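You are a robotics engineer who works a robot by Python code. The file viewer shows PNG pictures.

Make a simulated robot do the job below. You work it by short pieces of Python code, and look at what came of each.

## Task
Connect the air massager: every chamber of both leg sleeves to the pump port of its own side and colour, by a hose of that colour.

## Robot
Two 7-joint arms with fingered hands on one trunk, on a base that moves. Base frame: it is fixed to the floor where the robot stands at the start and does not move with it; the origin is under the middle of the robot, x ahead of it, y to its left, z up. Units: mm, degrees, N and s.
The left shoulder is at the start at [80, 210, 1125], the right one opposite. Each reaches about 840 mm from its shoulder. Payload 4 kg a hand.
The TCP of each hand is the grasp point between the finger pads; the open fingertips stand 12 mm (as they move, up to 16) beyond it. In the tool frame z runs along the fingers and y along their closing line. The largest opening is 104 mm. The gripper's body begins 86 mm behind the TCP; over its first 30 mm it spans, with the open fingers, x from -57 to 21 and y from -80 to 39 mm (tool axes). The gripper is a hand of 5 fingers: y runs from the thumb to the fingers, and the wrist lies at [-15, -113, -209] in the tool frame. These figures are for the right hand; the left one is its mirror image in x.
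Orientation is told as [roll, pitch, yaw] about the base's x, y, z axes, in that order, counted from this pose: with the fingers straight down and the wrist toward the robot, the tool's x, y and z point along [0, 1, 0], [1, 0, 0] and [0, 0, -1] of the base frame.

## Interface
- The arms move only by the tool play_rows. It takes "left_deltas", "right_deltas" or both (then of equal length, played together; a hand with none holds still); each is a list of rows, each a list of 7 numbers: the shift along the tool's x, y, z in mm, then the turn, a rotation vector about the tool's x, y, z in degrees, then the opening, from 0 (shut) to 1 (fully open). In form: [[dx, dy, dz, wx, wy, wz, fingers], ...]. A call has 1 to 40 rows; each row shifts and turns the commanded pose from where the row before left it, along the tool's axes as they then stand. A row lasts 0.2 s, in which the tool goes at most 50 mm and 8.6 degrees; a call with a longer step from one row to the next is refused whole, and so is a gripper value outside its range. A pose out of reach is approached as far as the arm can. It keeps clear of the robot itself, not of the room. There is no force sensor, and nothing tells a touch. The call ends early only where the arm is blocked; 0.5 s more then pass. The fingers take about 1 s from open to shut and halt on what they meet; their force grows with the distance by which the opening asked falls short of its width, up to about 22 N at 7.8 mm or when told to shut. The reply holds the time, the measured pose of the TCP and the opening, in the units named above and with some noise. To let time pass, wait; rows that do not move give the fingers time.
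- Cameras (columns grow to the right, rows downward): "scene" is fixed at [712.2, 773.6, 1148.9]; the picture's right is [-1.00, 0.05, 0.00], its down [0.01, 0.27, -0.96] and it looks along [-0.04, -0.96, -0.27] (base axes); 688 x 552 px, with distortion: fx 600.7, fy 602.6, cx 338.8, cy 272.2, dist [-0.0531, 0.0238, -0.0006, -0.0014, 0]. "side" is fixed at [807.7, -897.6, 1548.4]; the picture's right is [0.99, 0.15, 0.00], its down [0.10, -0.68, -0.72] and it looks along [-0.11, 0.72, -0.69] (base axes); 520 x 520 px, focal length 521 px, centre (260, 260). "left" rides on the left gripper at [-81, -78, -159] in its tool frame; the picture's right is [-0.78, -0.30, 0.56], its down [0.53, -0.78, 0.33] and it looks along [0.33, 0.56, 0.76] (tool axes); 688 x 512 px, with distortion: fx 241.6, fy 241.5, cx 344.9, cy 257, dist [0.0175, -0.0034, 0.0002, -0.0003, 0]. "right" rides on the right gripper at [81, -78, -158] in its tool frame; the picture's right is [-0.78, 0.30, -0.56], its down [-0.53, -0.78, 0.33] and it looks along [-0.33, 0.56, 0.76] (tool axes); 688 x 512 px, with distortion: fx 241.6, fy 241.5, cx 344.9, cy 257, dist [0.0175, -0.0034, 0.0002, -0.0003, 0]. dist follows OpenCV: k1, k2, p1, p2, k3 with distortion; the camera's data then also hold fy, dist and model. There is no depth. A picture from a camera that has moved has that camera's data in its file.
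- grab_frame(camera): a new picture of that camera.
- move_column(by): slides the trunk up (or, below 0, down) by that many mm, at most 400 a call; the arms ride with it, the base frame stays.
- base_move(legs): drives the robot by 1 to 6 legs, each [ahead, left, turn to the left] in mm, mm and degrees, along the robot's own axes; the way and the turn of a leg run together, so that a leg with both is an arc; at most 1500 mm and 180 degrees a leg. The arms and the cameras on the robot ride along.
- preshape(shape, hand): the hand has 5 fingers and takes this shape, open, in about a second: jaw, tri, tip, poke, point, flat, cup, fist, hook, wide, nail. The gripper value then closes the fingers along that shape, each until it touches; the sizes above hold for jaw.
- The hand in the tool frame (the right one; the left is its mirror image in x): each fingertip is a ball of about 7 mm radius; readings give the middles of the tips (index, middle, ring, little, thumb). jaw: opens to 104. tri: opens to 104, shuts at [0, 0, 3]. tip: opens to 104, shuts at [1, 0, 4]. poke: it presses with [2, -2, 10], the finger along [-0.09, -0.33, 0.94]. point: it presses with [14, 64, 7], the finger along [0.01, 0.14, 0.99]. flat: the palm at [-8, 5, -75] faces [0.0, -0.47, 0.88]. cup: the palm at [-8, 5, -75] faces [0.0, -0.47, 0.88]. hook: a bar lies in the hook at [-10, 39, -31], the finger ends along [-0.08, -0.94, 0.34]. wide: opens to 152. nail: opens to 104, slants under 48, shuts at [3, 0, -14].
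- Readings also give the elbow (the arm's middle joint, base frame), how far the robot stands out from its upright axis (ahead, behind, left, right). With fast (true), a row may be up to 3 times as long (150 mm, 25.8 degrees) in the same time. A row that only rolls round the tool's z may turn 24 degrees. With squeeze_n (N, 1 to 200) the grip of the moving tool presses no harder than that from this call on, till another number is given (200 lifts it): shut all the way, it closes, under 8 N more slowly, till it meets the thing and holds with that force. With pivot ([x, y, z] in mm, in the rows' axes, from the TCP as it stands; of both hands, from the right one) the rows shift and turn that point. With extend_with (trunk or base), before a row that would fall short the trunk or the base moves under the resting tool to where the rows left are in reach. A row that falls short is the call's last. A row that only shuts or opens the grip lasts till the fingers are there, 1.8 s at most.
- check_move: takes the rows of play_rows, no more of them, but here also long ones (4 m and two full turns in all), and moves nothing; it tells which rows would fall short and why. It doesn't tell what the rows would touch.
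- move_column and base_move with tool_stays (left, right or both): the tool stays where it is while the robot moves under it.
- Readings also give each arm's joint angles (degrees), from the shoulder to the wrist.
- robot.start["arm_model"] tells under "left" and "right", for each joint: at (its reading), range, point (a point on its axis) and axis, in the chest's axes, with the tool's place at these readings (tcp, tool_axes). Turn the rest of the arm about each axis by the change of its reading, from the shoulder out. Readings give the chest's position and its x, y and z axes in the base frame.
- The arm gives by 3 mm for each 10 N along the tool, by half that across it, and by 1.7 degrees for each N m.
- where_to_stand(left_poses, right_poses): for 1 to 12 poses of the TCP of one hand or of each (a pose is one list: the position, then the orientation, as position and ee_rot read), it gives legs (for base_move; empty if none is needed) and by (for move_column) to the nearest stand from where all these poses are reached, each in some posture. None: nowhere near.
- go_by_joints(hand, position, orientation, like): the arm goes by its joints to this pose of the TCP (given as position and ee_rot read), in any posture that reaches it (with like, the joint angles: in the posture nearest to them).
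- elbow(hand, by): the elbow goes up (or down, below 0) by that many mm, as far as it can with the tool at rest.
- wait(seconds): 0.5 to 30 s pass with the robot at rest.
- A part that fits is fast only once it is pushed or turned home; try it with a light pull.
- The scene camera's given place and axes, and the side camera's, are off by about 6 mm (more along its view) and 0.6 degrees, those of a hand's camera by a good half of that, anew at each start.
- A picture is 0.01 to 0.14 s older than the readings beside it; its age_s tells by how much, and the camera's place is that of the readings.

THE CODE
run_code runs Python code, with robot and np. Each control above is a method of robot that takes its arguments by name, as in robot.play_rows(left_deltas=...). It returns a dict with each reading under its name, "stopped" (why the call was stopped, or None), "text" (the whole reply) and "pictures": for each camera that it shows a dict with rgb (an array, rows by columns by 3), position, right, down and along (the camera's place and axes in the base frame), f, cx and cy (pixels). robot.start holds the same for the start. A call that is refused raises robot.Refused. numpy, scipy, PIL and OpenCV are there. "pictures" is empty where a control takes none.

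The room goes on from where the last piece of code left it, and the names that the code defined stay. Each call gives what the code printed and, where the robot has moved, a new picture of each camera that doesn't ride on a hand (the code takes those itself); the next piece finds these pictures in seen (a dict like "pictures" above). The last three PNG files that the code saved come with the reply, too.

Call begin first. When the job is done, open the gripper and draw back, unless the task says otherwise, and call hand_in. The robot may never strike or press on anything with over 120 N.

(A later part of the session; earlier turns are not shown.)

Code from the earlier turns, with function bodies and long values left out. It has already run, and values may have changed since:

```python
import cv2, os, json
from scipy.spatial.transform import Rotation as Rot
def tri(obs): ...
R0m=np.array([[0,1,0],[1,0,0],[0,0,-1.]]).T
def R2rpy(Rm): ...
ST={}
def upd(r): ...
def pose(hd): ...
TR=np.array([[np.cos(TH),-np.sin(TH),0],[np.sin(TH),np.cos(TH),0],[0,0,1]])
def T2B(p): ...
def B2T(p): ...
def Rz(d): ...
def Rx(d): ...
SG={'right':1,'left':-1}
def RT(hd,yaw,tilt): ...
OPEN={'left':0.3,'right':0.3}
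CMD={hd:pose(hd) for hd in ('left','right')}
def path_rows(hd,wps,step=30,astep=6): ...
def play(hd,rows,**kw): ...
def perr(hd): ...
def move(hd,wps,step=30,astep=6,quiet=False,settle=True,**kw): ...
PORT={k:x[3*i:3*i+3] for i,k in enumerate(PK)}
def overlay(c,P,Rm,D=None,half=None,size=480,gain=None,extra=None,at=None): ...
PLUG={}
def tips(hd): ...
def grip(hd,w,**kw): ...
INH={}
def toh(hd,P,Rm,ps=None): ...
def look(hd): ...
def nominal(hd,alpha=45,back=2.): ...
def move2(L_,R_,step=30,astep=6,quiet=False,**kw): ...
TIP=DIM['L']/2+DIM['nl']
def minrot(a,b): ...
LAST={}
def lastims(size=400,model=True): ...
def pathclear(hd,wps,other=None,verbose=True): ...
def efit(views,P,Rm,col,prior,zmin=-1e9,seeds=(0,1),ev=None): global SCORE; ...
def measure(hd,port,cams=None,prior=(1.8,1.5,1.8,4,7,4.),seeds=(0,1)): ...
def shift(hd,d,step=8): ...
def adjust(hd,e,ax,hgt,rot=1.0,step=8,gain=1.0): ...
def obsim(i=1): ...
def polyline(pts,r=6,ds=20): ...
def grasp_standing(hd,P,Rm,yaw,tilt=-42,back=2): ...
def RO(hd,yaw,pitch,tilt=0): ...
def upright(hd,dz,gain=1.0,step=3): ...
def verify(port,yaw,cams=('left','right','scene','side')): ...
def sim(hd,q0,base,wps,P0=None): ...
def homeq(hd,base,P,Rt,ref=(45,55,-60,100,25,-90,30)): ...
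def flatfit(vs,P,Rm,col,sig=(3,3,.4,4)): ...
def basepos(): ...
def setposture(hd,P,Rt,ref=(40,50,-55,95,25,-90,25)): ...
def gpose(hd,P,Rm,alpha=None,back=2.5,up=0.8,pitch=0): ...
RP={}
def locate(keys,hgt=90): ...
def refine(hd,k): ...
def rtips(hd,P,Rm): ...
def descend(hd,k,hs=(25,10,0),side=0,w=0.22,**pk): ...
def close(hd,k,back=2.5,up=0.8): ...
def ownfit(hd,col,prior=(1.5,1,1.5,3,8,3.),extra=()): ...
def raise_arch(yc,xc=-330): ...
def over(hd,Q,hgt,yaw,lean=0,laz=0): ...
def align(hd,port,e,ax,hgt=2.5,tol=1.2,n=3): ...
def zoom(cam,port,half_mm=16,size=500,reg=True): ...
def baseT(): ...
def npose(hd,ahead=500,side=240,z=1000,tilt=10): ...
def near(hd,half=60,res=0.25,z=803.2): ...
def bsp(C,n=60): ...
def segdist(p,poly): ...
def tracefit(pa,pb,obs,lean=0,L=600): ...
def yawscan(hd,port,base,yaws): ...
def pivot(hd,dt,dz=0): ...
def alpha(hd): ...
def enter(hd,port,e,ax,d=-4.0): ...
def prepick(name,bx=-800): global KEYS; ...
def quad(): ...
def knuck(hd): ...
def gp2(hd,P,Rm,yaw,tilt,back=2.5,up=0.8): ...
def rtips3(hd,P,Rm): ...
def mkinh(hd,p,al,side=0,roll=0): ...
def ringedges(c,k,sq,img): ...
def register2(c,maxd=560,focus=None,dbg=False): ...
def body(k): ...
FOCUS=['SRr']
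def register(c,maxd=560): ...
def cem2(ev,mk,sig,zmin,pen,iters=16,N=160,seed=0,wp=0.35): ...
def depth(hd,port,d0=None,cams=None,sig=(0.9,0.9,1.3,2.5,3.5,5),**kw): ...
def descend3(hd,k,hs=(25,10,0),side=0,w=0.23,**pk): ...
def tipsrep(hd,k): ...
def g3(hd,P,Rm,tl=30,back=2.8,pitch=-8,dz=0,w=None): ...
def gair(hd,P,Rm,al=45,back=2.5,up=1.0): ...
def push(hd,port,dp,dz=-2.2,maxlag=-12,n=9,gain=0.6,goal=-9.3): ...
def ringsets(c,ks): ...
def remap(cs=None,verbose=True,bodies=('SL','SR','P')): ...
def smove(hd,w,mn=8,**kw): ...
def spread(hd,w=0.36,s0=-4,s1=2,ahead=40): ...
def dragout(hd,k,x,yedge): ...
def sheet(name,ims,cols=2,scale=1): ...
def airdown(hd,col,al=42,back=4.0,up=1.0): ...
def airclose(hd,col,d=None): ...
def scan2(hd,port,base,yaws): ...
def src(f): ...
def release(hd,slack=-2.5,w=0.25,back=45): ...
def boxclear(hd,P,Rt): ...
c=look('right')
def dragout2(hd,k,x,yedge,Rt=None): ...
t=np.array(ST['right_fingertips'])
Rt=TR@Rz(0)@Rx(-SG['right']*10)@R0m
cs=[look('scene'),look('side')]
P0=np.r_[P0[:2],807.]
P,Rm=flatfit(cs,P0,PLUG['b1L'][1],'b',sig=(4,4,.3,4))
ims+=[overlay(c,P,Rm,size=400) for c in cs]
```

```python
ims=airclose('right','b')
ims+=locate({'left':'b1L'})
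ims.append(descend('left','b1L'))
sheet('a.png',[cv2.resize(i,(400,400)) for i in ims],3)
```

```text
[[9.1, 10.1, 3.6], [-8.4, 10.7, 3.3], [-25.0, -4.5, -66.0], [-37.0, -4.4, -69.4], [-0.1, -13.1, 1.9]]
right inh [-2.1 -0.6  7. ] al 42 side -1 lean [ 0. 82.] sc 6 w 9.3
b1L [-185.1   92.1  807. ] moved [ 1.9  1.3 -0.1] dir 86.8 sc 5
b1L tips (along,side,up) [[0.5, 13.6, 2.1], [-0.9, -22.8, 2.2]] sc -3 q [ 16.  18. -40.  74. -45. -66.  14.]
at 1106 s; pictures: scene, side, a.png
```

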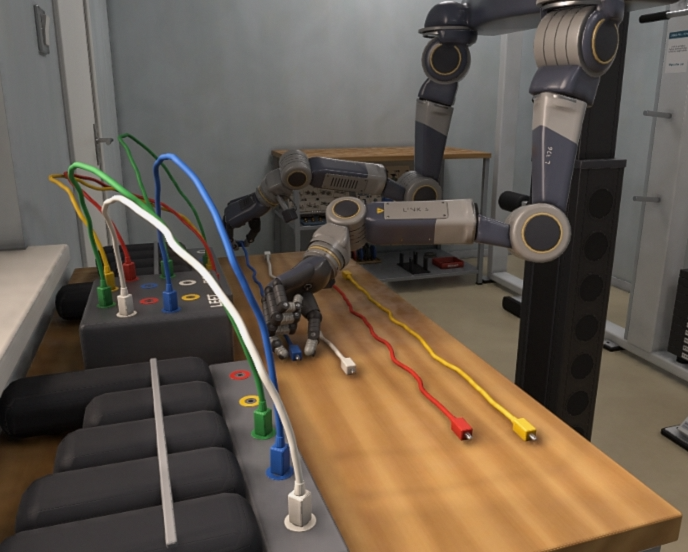

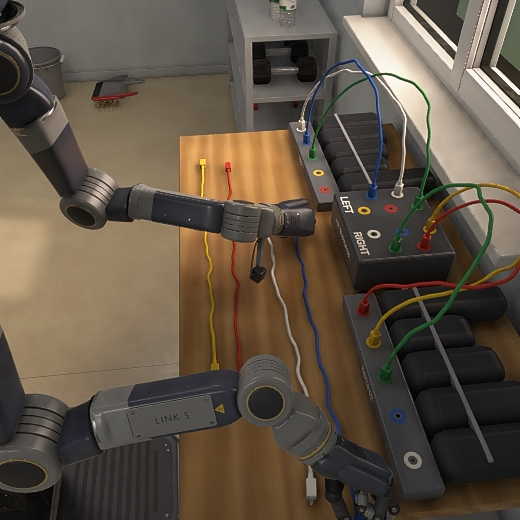

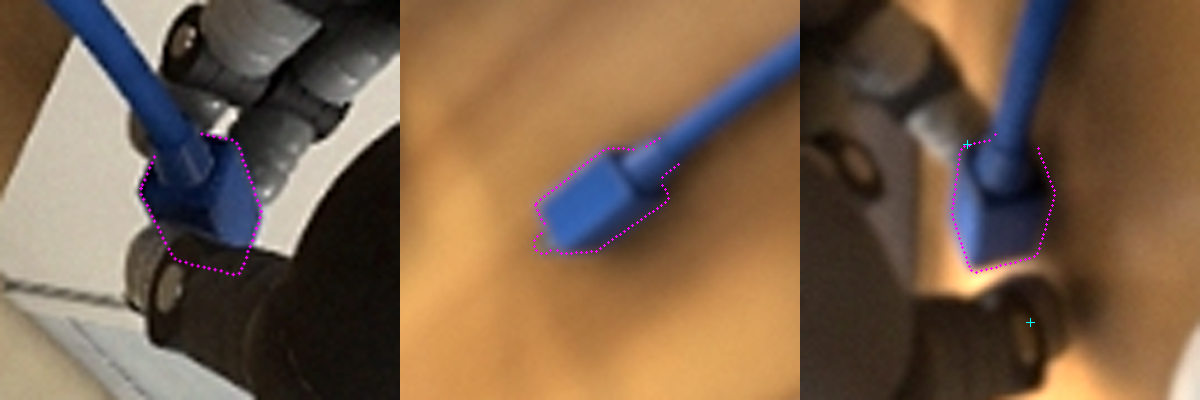

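```python
def centre(hd,k,back=2.5,up=0.5):
    t=rtips(hd,*LAST[hd]).mean(0); n=LAST[hd][1][:,2]
    d=(-back-t[0])*n+np.array([0,0,min(0,up-t[2])*0.8])-t[1]*pose(hd)[1][:,1]
    if np.linalg.norm(d)>1.0: shift(hd,d,step=4)
    c,P2,R2=refine(hd,k); print(k,'tips',rtips(hd,P2,R2).round(1).tolist(),'sc %.0f'%LAST['score'],(perr(hd)[0]@TR).round(1)); LAST[hd]=(P2,R2)
    return overlay(c,P2,R2,size=400,half=45,extra=list(tips(hd)[[0,4]]))
ims=[centre('left','b1L')]
close('left','b1L',up=0.3)
ims+=ownfit('left','b')
sheet('a.png',[cv2.resize(i,(400,400)) for i in ims],3)
```

```text
b1L tips [[-3.5, 22.0, 0.6], [-4.9, -14.4, 0.6]] sc -2 [ 0.2 -1.4 -1.1]
b1L w 13.6 [-1.2, 12.0, 4.4] [0.0, -13.0, 1.7]
left inh [ 0.8 -0.4  5.1] al 48 side 0 lean [ -3. -86.] sc 0 w 13.6
at 1110 s; pictures: scene, side, a.png
```

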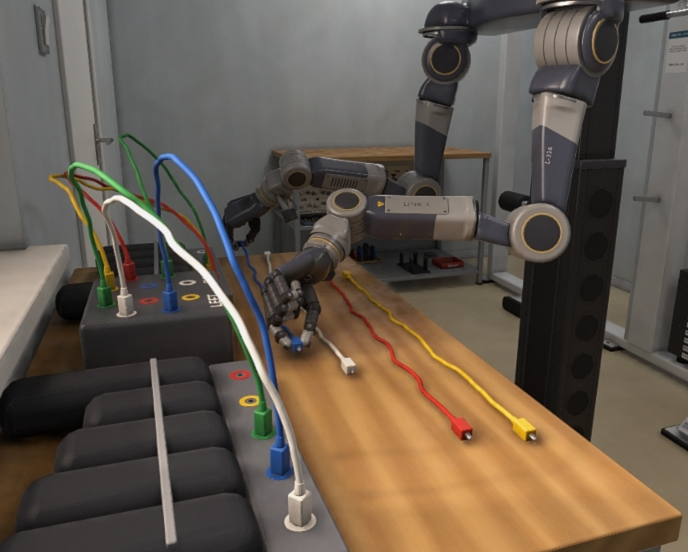

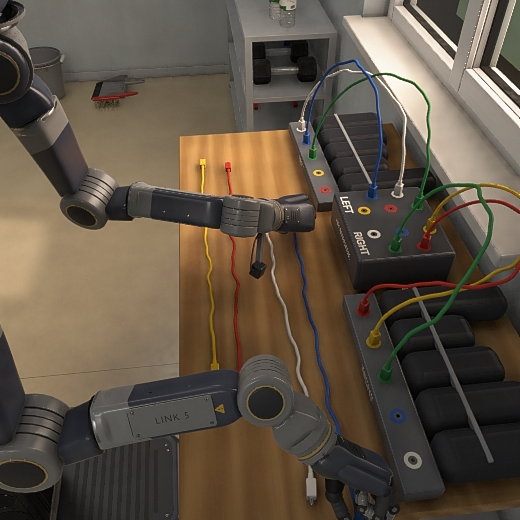

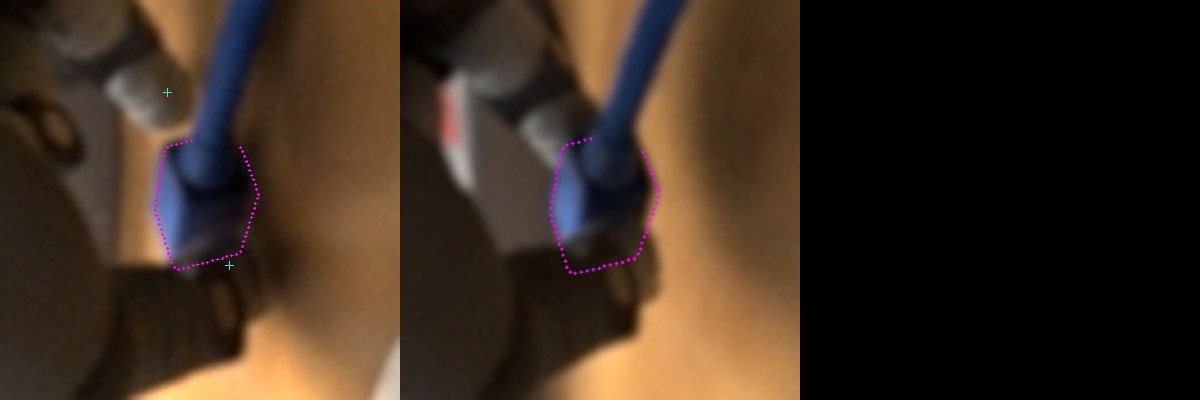

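```python
print(baseT(),B2T(CMD['left'][0]),B2T(CMD['right'][0]))
raise_arch(-215,xc=-270)
ims=ownfit('left','b')+ownfit('right','b')
sheet('a.png',ims,2)
```

```text
[-738.86 -190.65    0.  ] [-186.61   87.38  822.35] [-196.5  -542.36  824.88]
left T [-271.44   -8.5  1040.3 ] rpy [-40.1   0.2  34.7] w 13.0 q [ 17.  18.  -2. 124.  29. -95.  33.] elb [-595.   44.  943.]
  err [ 1.78 -1.09 -0.3 ] [ 0.2  -0.11 -0.  ]
right T [-268.41 -419.   1039.2 ] rpy [39.7  0.  -5.3] w 9.1 q [ 31.  19.  -1. 122.  37. -98.  26.] elb [-580. -437.  947.]
  err [-1.28 -1.37  0.8 ] [ 0.3  -0.03  0.  ]
left inh [0.2 0.7 4.2] al 52 side -2 lean [1. 2.] sc -3 w 13.0
right inh [-3.6  0.6  4.4] al 44 side -1 lean [3. 6.] sc -2 w 9.1
at 1117 s; pictures: scene, side, a.png
```

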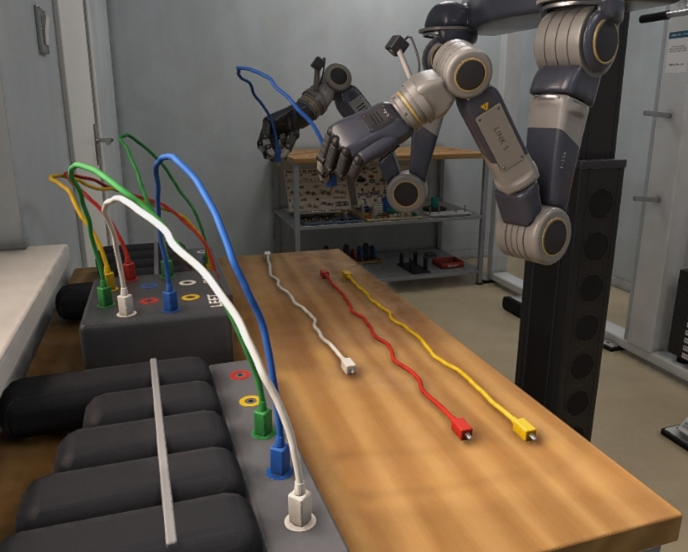

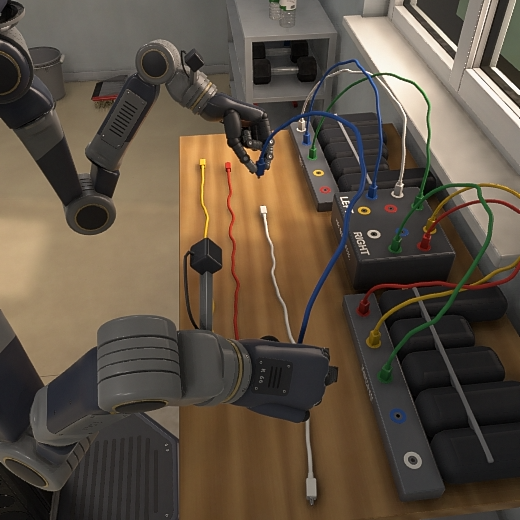

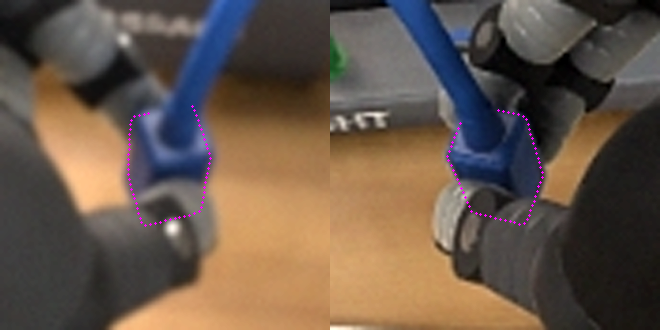

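```python
INH['left']=mkinh('left',(0.2,0,4.5),49); INH['right']=mkinh('right',(-2.6,0,6.5),43)
L1=over('left',T2B((-90,-25,950)),0,48,2,180); R1=over('right',T2B((-220,-405,930)),0,-8,2,0)
L2=over('left',PORT['PRb'],22,50); R2=over('right',T2B((-190,-390,900)),0,-5,2,0)
pathclear('left',[L1,L2],other=R2); pathclear('right',[R1,R2],other=L2)
move2(L1,R1,step=20,astep=4,quiet=True)
ims=ownfit('left','b')
quad()
```

```text
clearance (18, 1, array([  3., -36., 934.])) joint margin 26 q2min 18 q end [ -4.  44.  -8.  58. -13. -51.  78.]
 clearance (81, 0, array([-189., -393.,  929.])) joint margin 21 q2min 17 q end [ 27.  22.  -3.  87.  49. -80.   3.]
left inh [ 0.6 -0.2  4.7] al 48 side 2 lean [-3. -2.] sc -2 w 14.3
at 1120 s; pictures: scene, side, a.png
```

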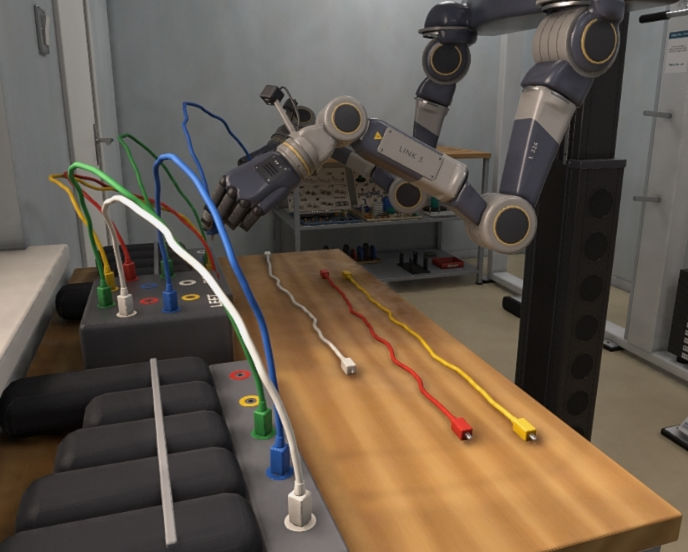

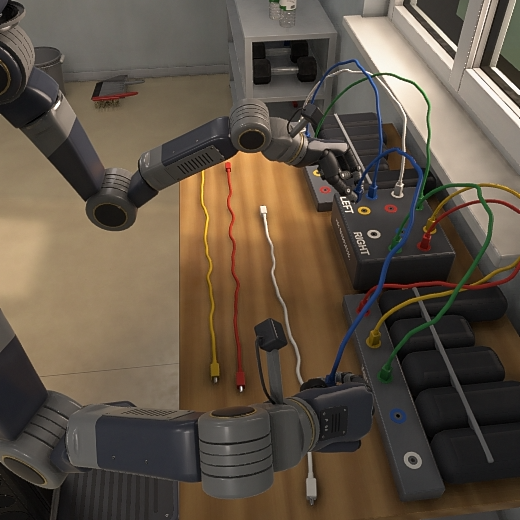

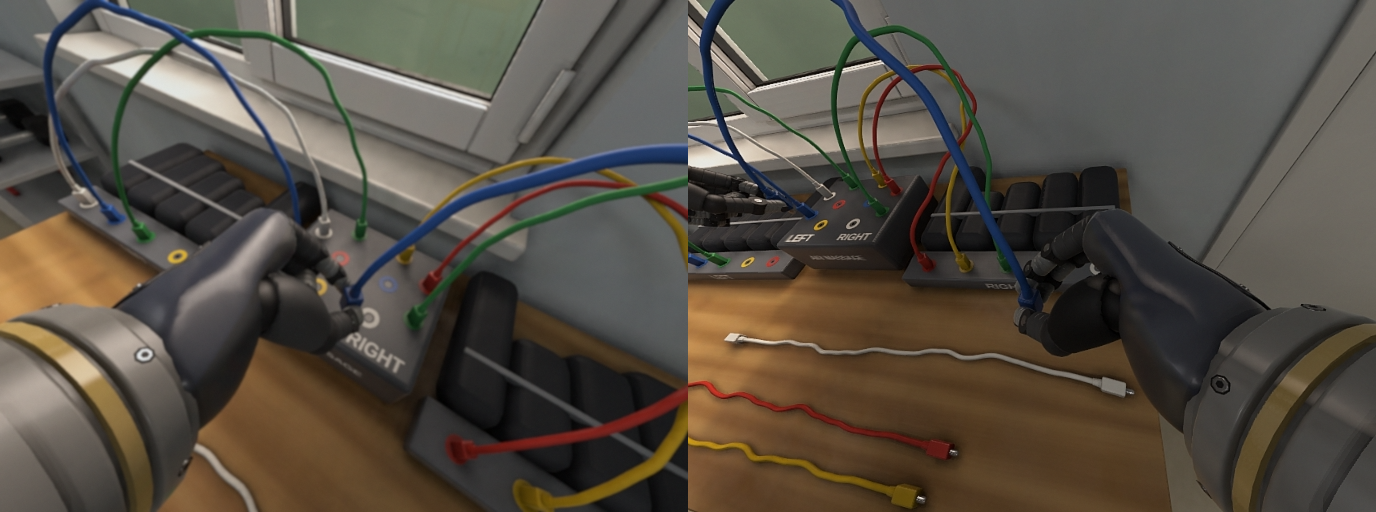

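```python
R2=over('right',T2B((-250,-345,885)),0,-12,2,-20); L2=over('left',PORT['PRb'],18,50,1,180)
pathclear('left',[L2],other=R2); pathclear('right',[R2],other=L2)
move2(L2,R2,step=15,astep=4,quiet=True)
FOCUS[0]='PRb'
e,ax=measure('left','PRb',('left','right','scene','side'))
sheet('a.png',lastims(330)+lastims(330,False),4)
```

```text
clearance (18, 1, array([  3., -36., 930.])) joint margin 54 q2min 31 q end [ -3.  43.  -9.  58. -11. -50.  79.]
 clearance (92, 5, array([-250., -348.,  914.])) joint margin 32 q2min 3 q end [ 24.   3.  -4. 105.  43. -72.  11.]
PRb tip [-3.8  1.9 19.7] lean [ 3.3 -0.2] | inh [-0.9 -0.5  3.6] al 45 sc -3 sp 0.0 w 14.3 lag [ 1.7 -1.8 -0.6]
at 1123 s; pictures: scene, side, a.png
```

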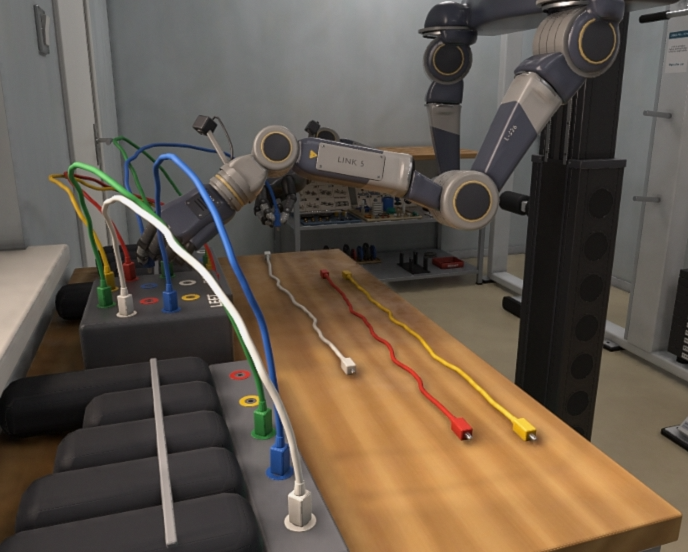

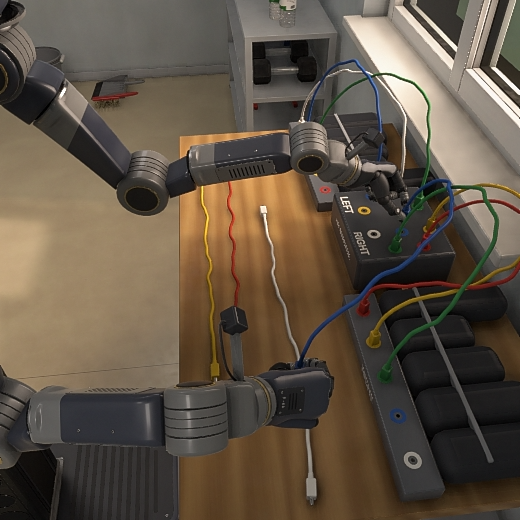

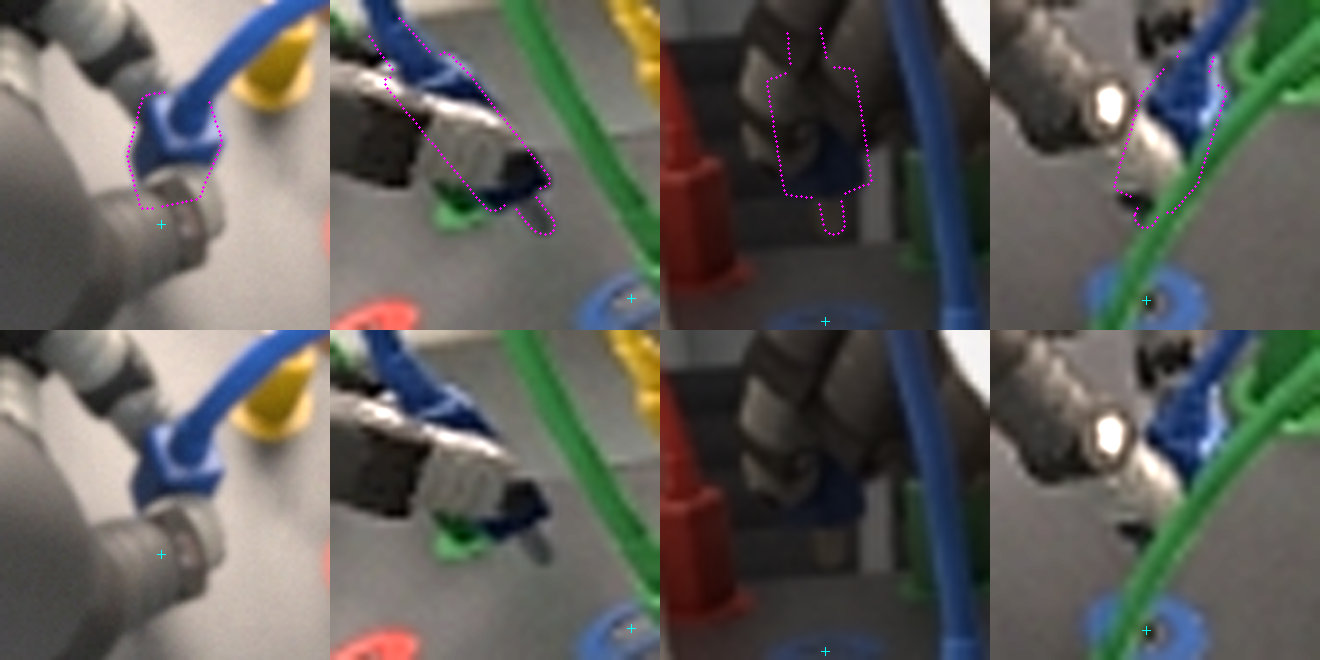

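```python
LAST['cams']=('left','right','scene')
adjust('left',e,ax,6,rot=0.7)
e,ax=measure('left','PRb')
e,ax=align('left','PRb',e,ax,hgt=2.5,n=2); print(knuck('left'))
sheet('a.png',lastims(400)+lastims(400,False),3)
```

```text
PRb tip [ 0.2 -0.5  6.4] lean [-0.5 -1.7] | inh [-2.  -2.8  4.2] al 45 sc 10 sp 0.2 w 13.5 lag [ 1.3 -2.9 -0.4]
PRb tip [-0.2  0.1  2.2] lean [-1.6 -1. ] | inh [-0.8 -4.   3. ] al 46 sc 12 sp 0.0 w 13.5 lag [ 0.7 -2.7 -0.7]
(np.float64(14.9), 5)
at 1125 s; pictures: scene, side, a.png
```

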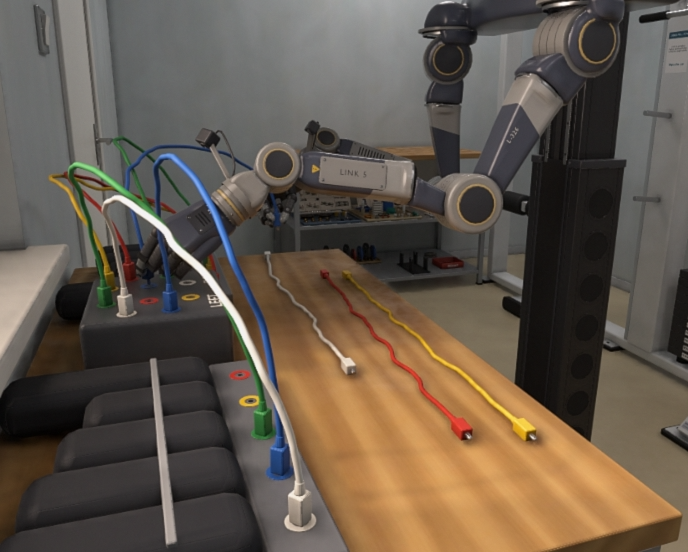

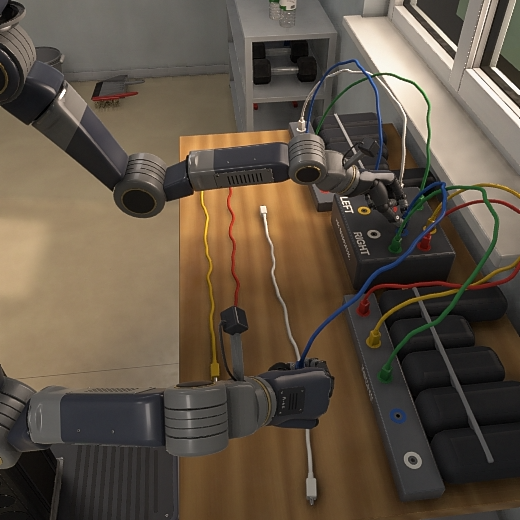

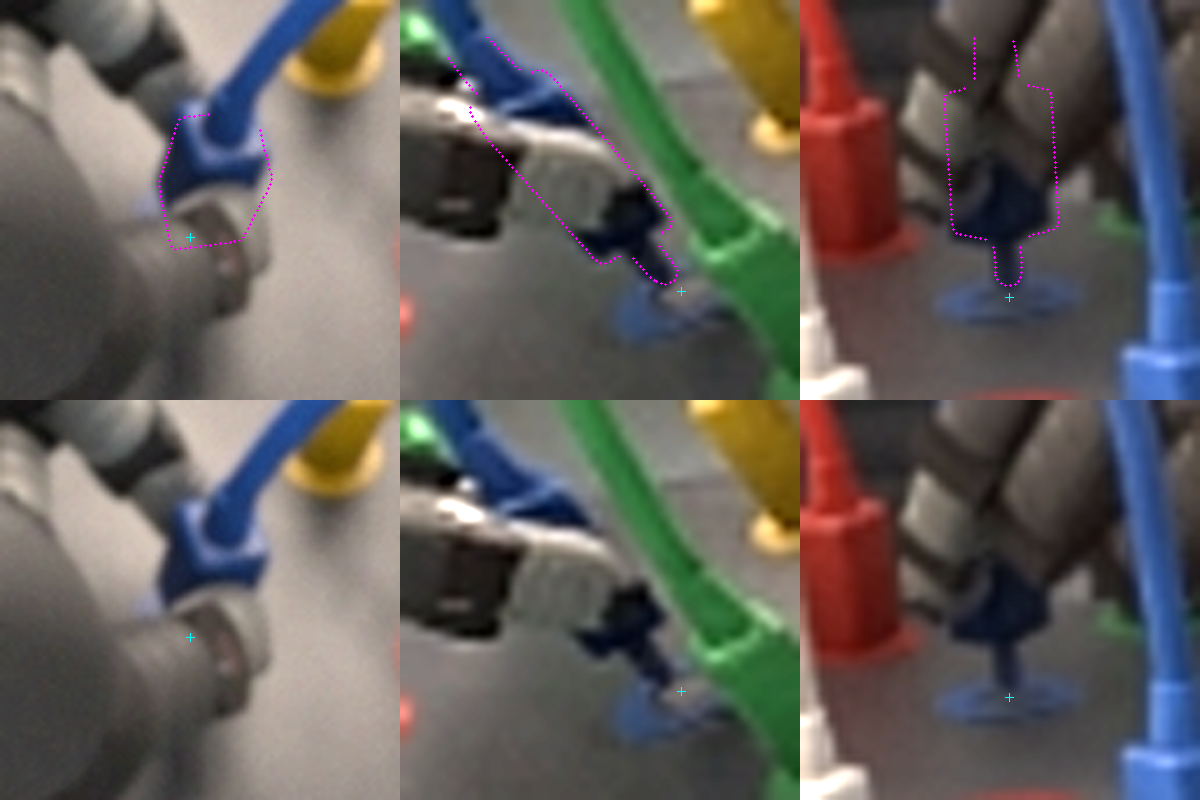

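```python
dp=enter('left','PRb',e,ax,d=-4.5)
if dp<-2: dp=push('left','PRb',dp,n=4)
sheet('a.png',lastims(400)+lastims(400,False),3)
```

```text
PRb depth -3.3 lean [-0.7 -2. ] off [ 0.1 -0.5] sc 3 cmd z 905.9 lag [ 2.1 -1.7 -0.2] inh [-2.5 -3.1  2. ] al 45 knuck 7.8
PRb depth -0.9 lean [-0.1 -1.9] off [ 0.1 -0.2] sc 4 cmd z 903.7 lag [ 0.8 -0.6 -4.3] inh [-0.5 -3.3  2.1] al 44 knuck 8.6
PRb depth -4.4 lean [ 0.1 -1.7] off [ 0.  -0.2] sc 4 cmd z 901.4 lag [ 0.6 -0.7 -3.2] inh [-0.9 -2.6  0.7] al 43 knuck 4.1
PRb depth -3.3 lean [ 1.5 -0.6] off [ 0.1 -0.1] sc 3 cmd z 899.2 lag [ 0.3 -0.7 -5.3] inh [-1.6 -2.8  0.7] al 42 knuck 2.8
PRb depth -4.6 lean [ 2.1 -0.4] off [-0.  -0.2] sc 4 cmd z 897.0 lag [ 0.  -0.6 -7. ] inh [-2.2 -2.4  1.3] al 41 knuck 1.1
at 1130 s; pictures: scene, side, a.png
```

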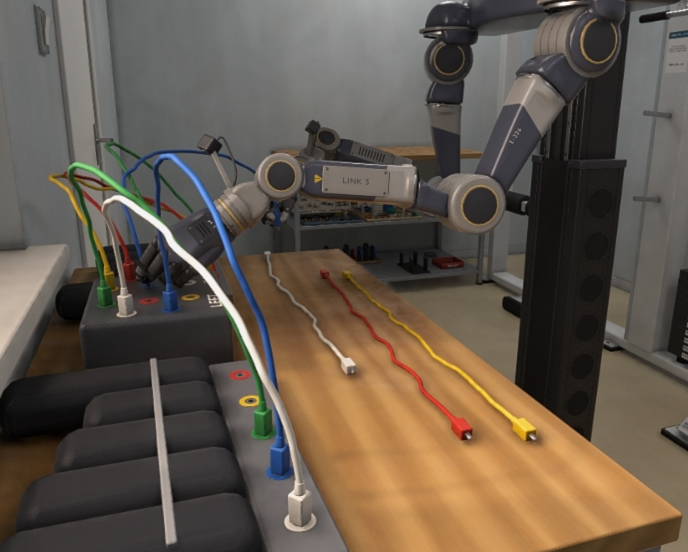

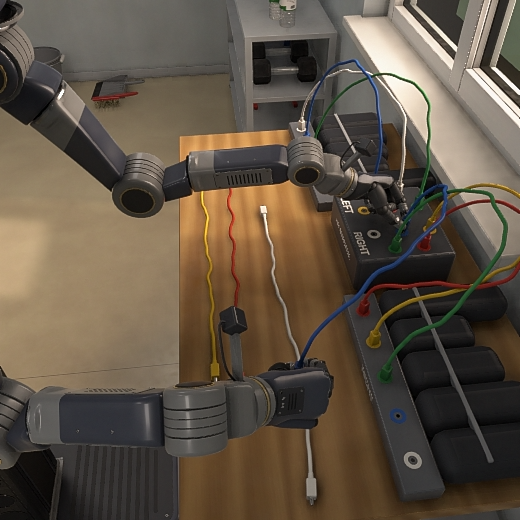

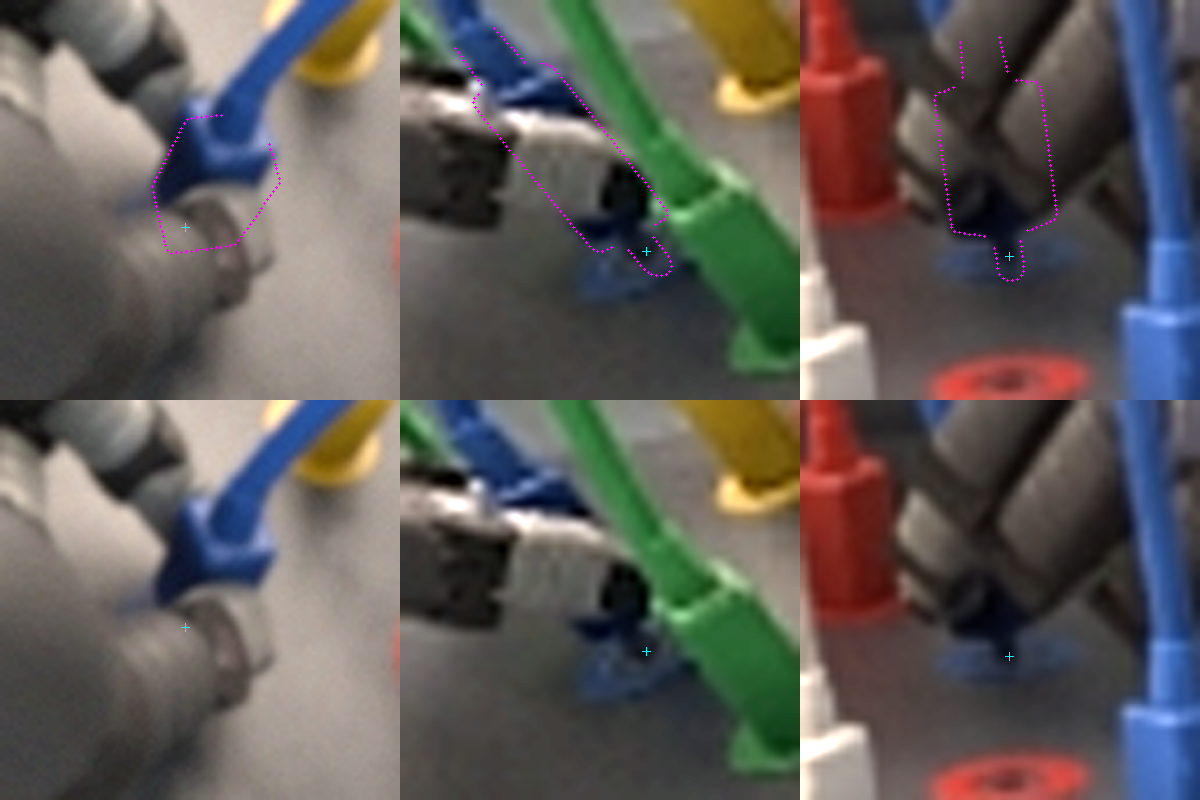

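```python
print(R2rpy(TR.T@pose('left')[1]).round(1))
pivot('left',8,dz=2.0)
a,b=INH['left']; INH['left']=mkinh('left',a,47)
dp=depth('left','PRb',sig=(1.5,1.5,2,4,6,5))
print(R2rpy(TR.T@pose('left')[1]).round(1))
sheet('a.png',lastims(400)+lastims(400,False),3)
```

```text
[-47.7   3.3  49.6]
PRb depth -4.4 lean [ 4.2 -0.1] off [-0.  -0.3] sc 3 cmd z 899.4 lag [-0.2 -0.4 -5.1] inh [-3.3 -1.7  2.4] al 47 knuck 10.8
[-39.9   3.6  49.7]
at 1131 s; pictures: scene, side, a.png
```

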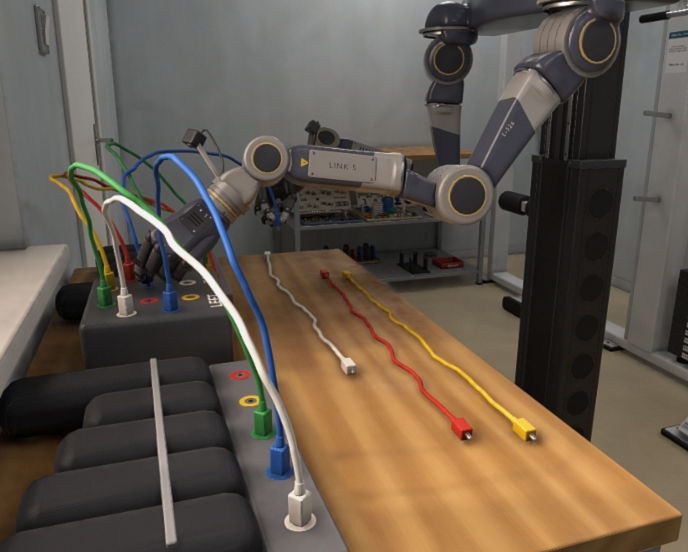

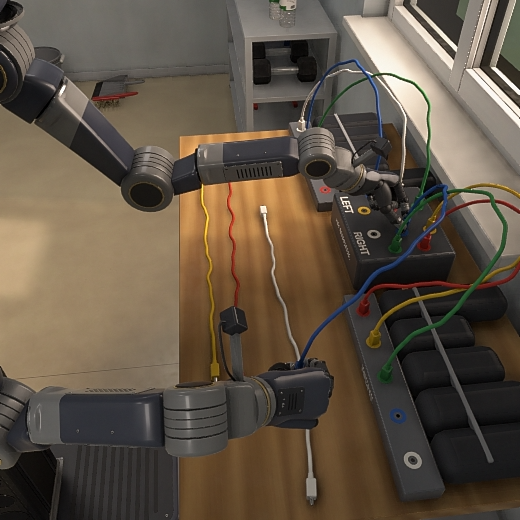

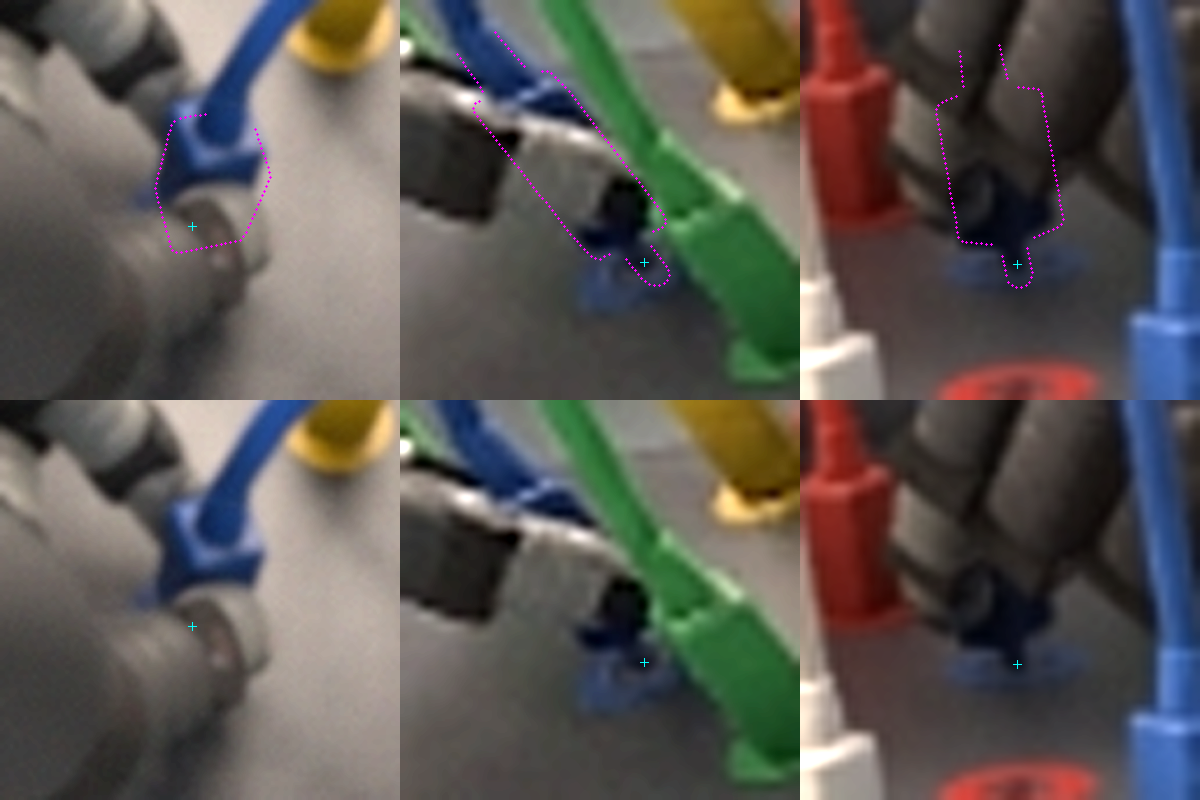

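```python
def upright2(hd,dz,gain=0.7,step=3):
    P,Rm=CMD[hd]; a,b=INH[hd]; C=P+Rm@(a+(TIP+LAST['dp']+1.5)*b[:,2])
    rv=gain*Rot.from_matrix(minrot(LAST['R'][:,2],np.array([0,0,-1.]))).as_rotvec()
    t=np.array(ST[hd+'_fingertips']); G=P+Rm@((t[0]+t[4])/2)
    G1=C+Rot.from_rotvec(rv).apply(G-C); y=Rm[:,1]; dR=Rot.from_rotvec(rv-(rv@y)*y).as_matrix()
    play(hd,path_rows(hd,[(G1+dR@(P-G)+[0,0,dz],dR@Rm)],step,3)+[[0,0,0,0,0,0,OPEN[hd]]]*2)
def push2(hd,port,dp,dz=-2.0,maxlag=-11.5,n=5,gain=0.8,goal=-9.3):
    for i in range(n):
        if dp<goal: break
        lag=perr(hd)[0][2]
        if lag<maxlag: print('lag limit'); break
        upright2(hd,dz if lag>-7 else dz*0.6,gain); dp=depth(hd,port,sig=(1,1,1.8,2.5,3.5,5))
    return dp
dp=push2('left','PRb',dp,n=4)
sheet('a.png',lastims(400)+lastims(400,False),3)
```

```text
PRb depth -4.4 lean [ 2.9 -0.8] off [ 0.1 -0.4] sc 4 cmd z 897.5 lag [-0.7 -0.3 -6.7] inh [-2.6 -1.4  1.1] al 48 knuck 11.1
PRb depth -4.7 lean [ 0.4 -1.4] off [ 0.2 -0.4] sc 3 cmd z 895.6 lag [ -0.1  -0.1 -10.1] inh [-2.2 -1.5  3.6] al 49 knuck 12.6
PRb depth -4.7 lean [-0.8 -0.2] off [ 0.2 -0.4] sc 2 cmd z 894.4 lag [  0.2  -0.1 -10.8] inh [-1.7 -1.8  2.7] al 50 knuck 11.9
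PRb depth -5.7 lean [1.1 0.1] off [ 0.2 -0.3] sc 1 cmd z 893.1 lag [-2.3 -0.2 -9.9] inh [-2.5 -2.9  2. ] al 49 knuck 9.4
at 1134 s; pictures: scene, side, a.png
```

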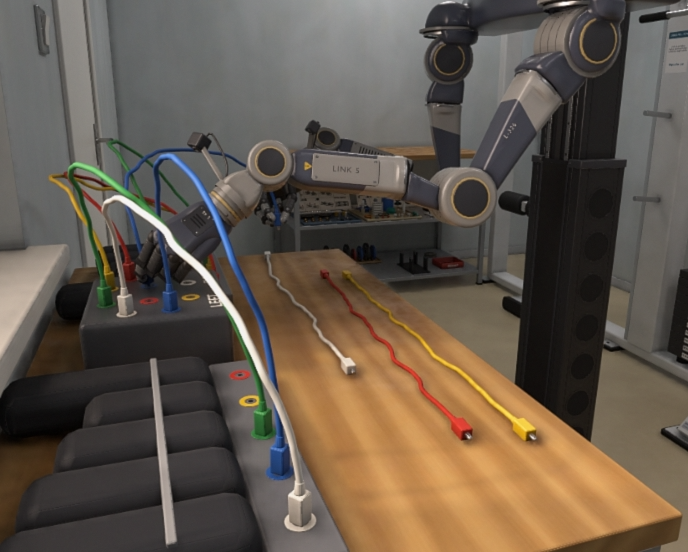

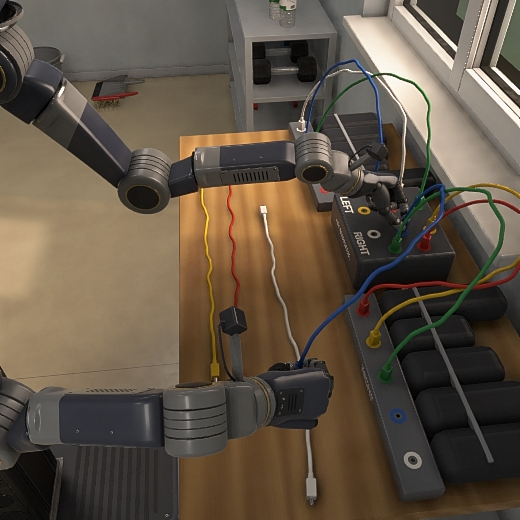

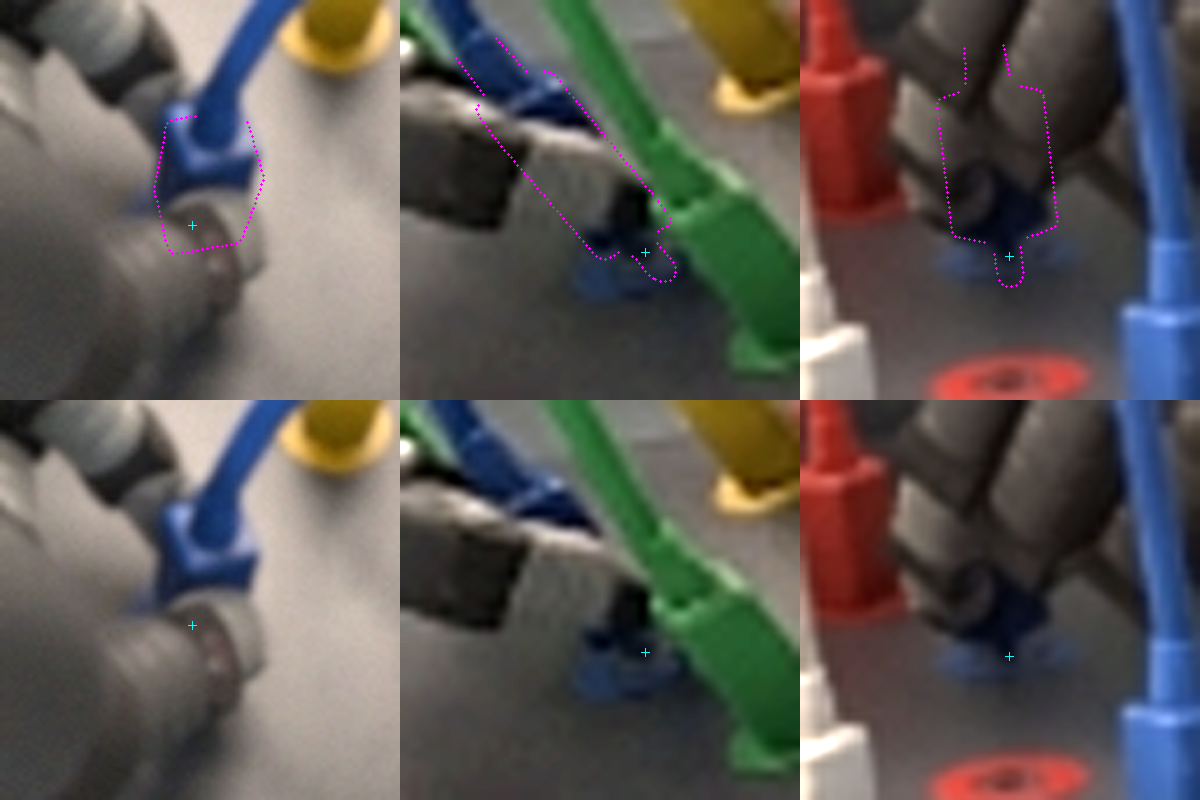

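```python
dp=push2('left','PRb',dp,n=2,maxlag=-12.5)
sheet('a.png',lastims(400)+lastims(400,False),3)
```

```text
PRb depth -5.8 lean [ 1.3 -0.1] off [ 0.5 -0.4] sc 2 cmd z 892.0 lag [ -2.7  -0.  -11. ] inh [-0.9 -3.1  0.6] al 49 knuck 9.9
PRb depth -5.6 lean [ 0.3 -1.7] off [-0.  -0.5] sc 2 cmd z 890.9 lag [ -2.1   0.4 -12.2] inh [-1.4 -2.6  2.7] al 48 knuck 9.7
at 1136 s; pictures: scene, side, a.png
```

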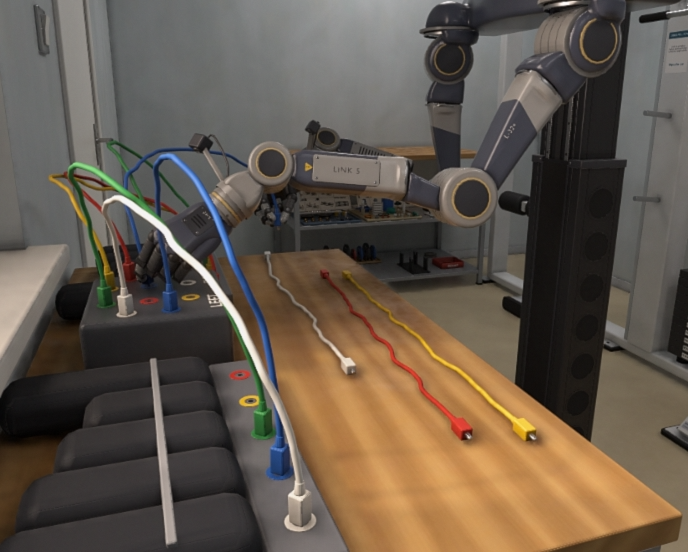

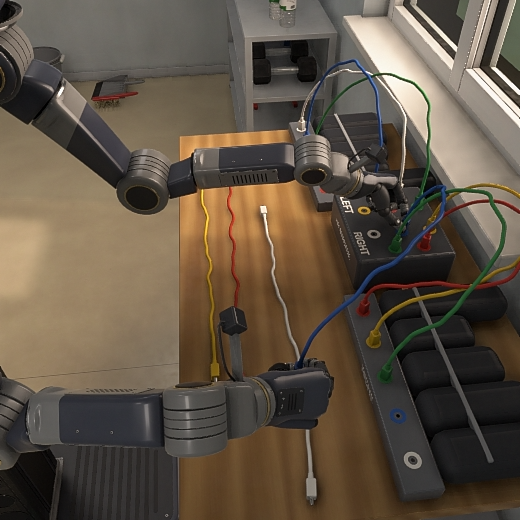

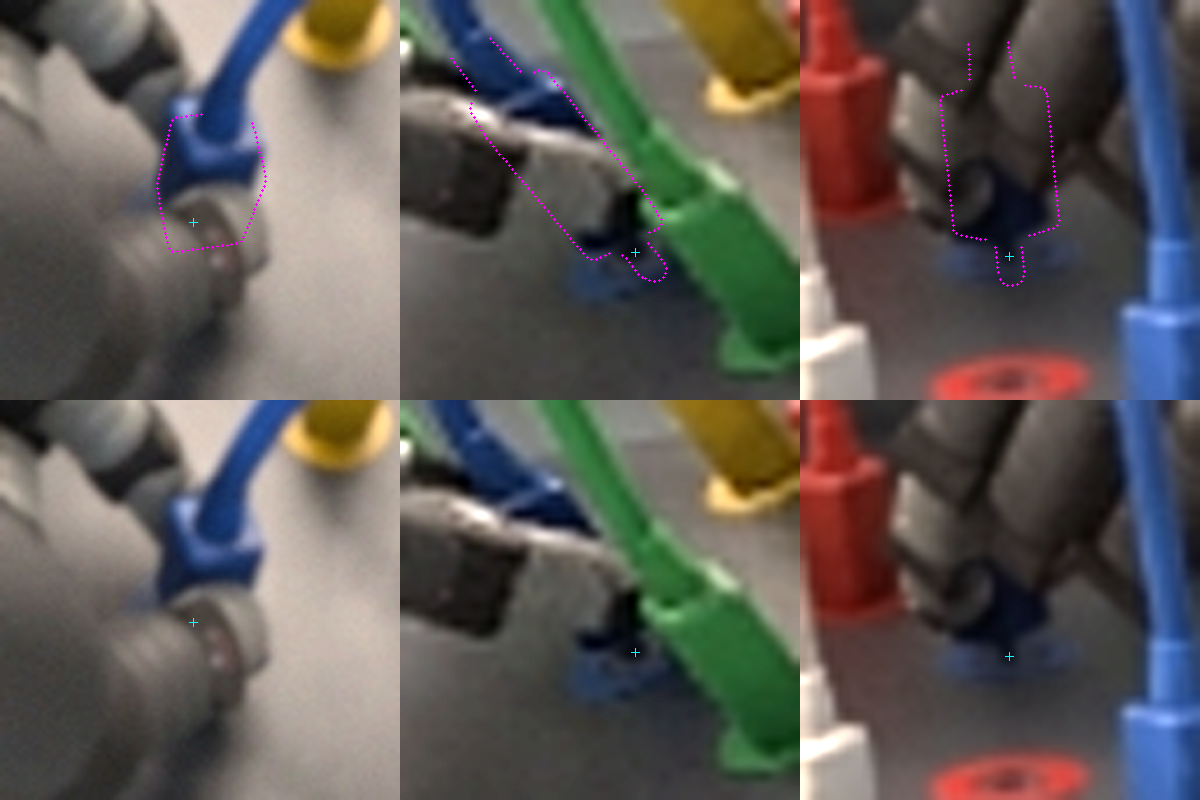

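```python
print(B2T(tips('left')).round(1), ST['left_fingertips'], ST['left_width'])
c=look('scene'); c2=look('side'); c3=look('right')
ims=[overlay(c,None,None,at=PORT['PRb']+TR@np.array([-25,30,25]),half=50,size=660,gain=2.0),overlay(c3,None,None,at=PORT['PRb']+TR@np.array([-25,30,25]),half=70,size=660)]
shift('left',(0,0,6),step=3)
dp=depth('left','PRb',sig=(1.5,1.5,2,4,6,5))
sheet('a.png',ims,2)
sheet('b.png',lastims(400)+lastims(400,False),3)
```

```text
[[ 14.8 -30.4 902. ]
 [-28.7  -7.6 943. ]
 [-44.8   2.8 936.2]
 [-53.1   9.7 933. ]
 [ -0.2 -46.2 903.4]] [[-2.4, 9.7, 3.4], [7.5, -1.6, -58.8], [26.4, -4.2, -65.9], [36.7, -4.4, -70.5], [-2.4, -12.1, 1.7]] 12.7
PRb depth -6.0 lean [2.4 2.5] off [ 0.2 -0.2] sc 2 cmd z 896.9 lag [-1.7  0.6 -6.7] inh [-0.9 -0.9  1.3] al 50 knuck 10.7
at 1137 s; pictures: scene, side, a.png, b.png
```

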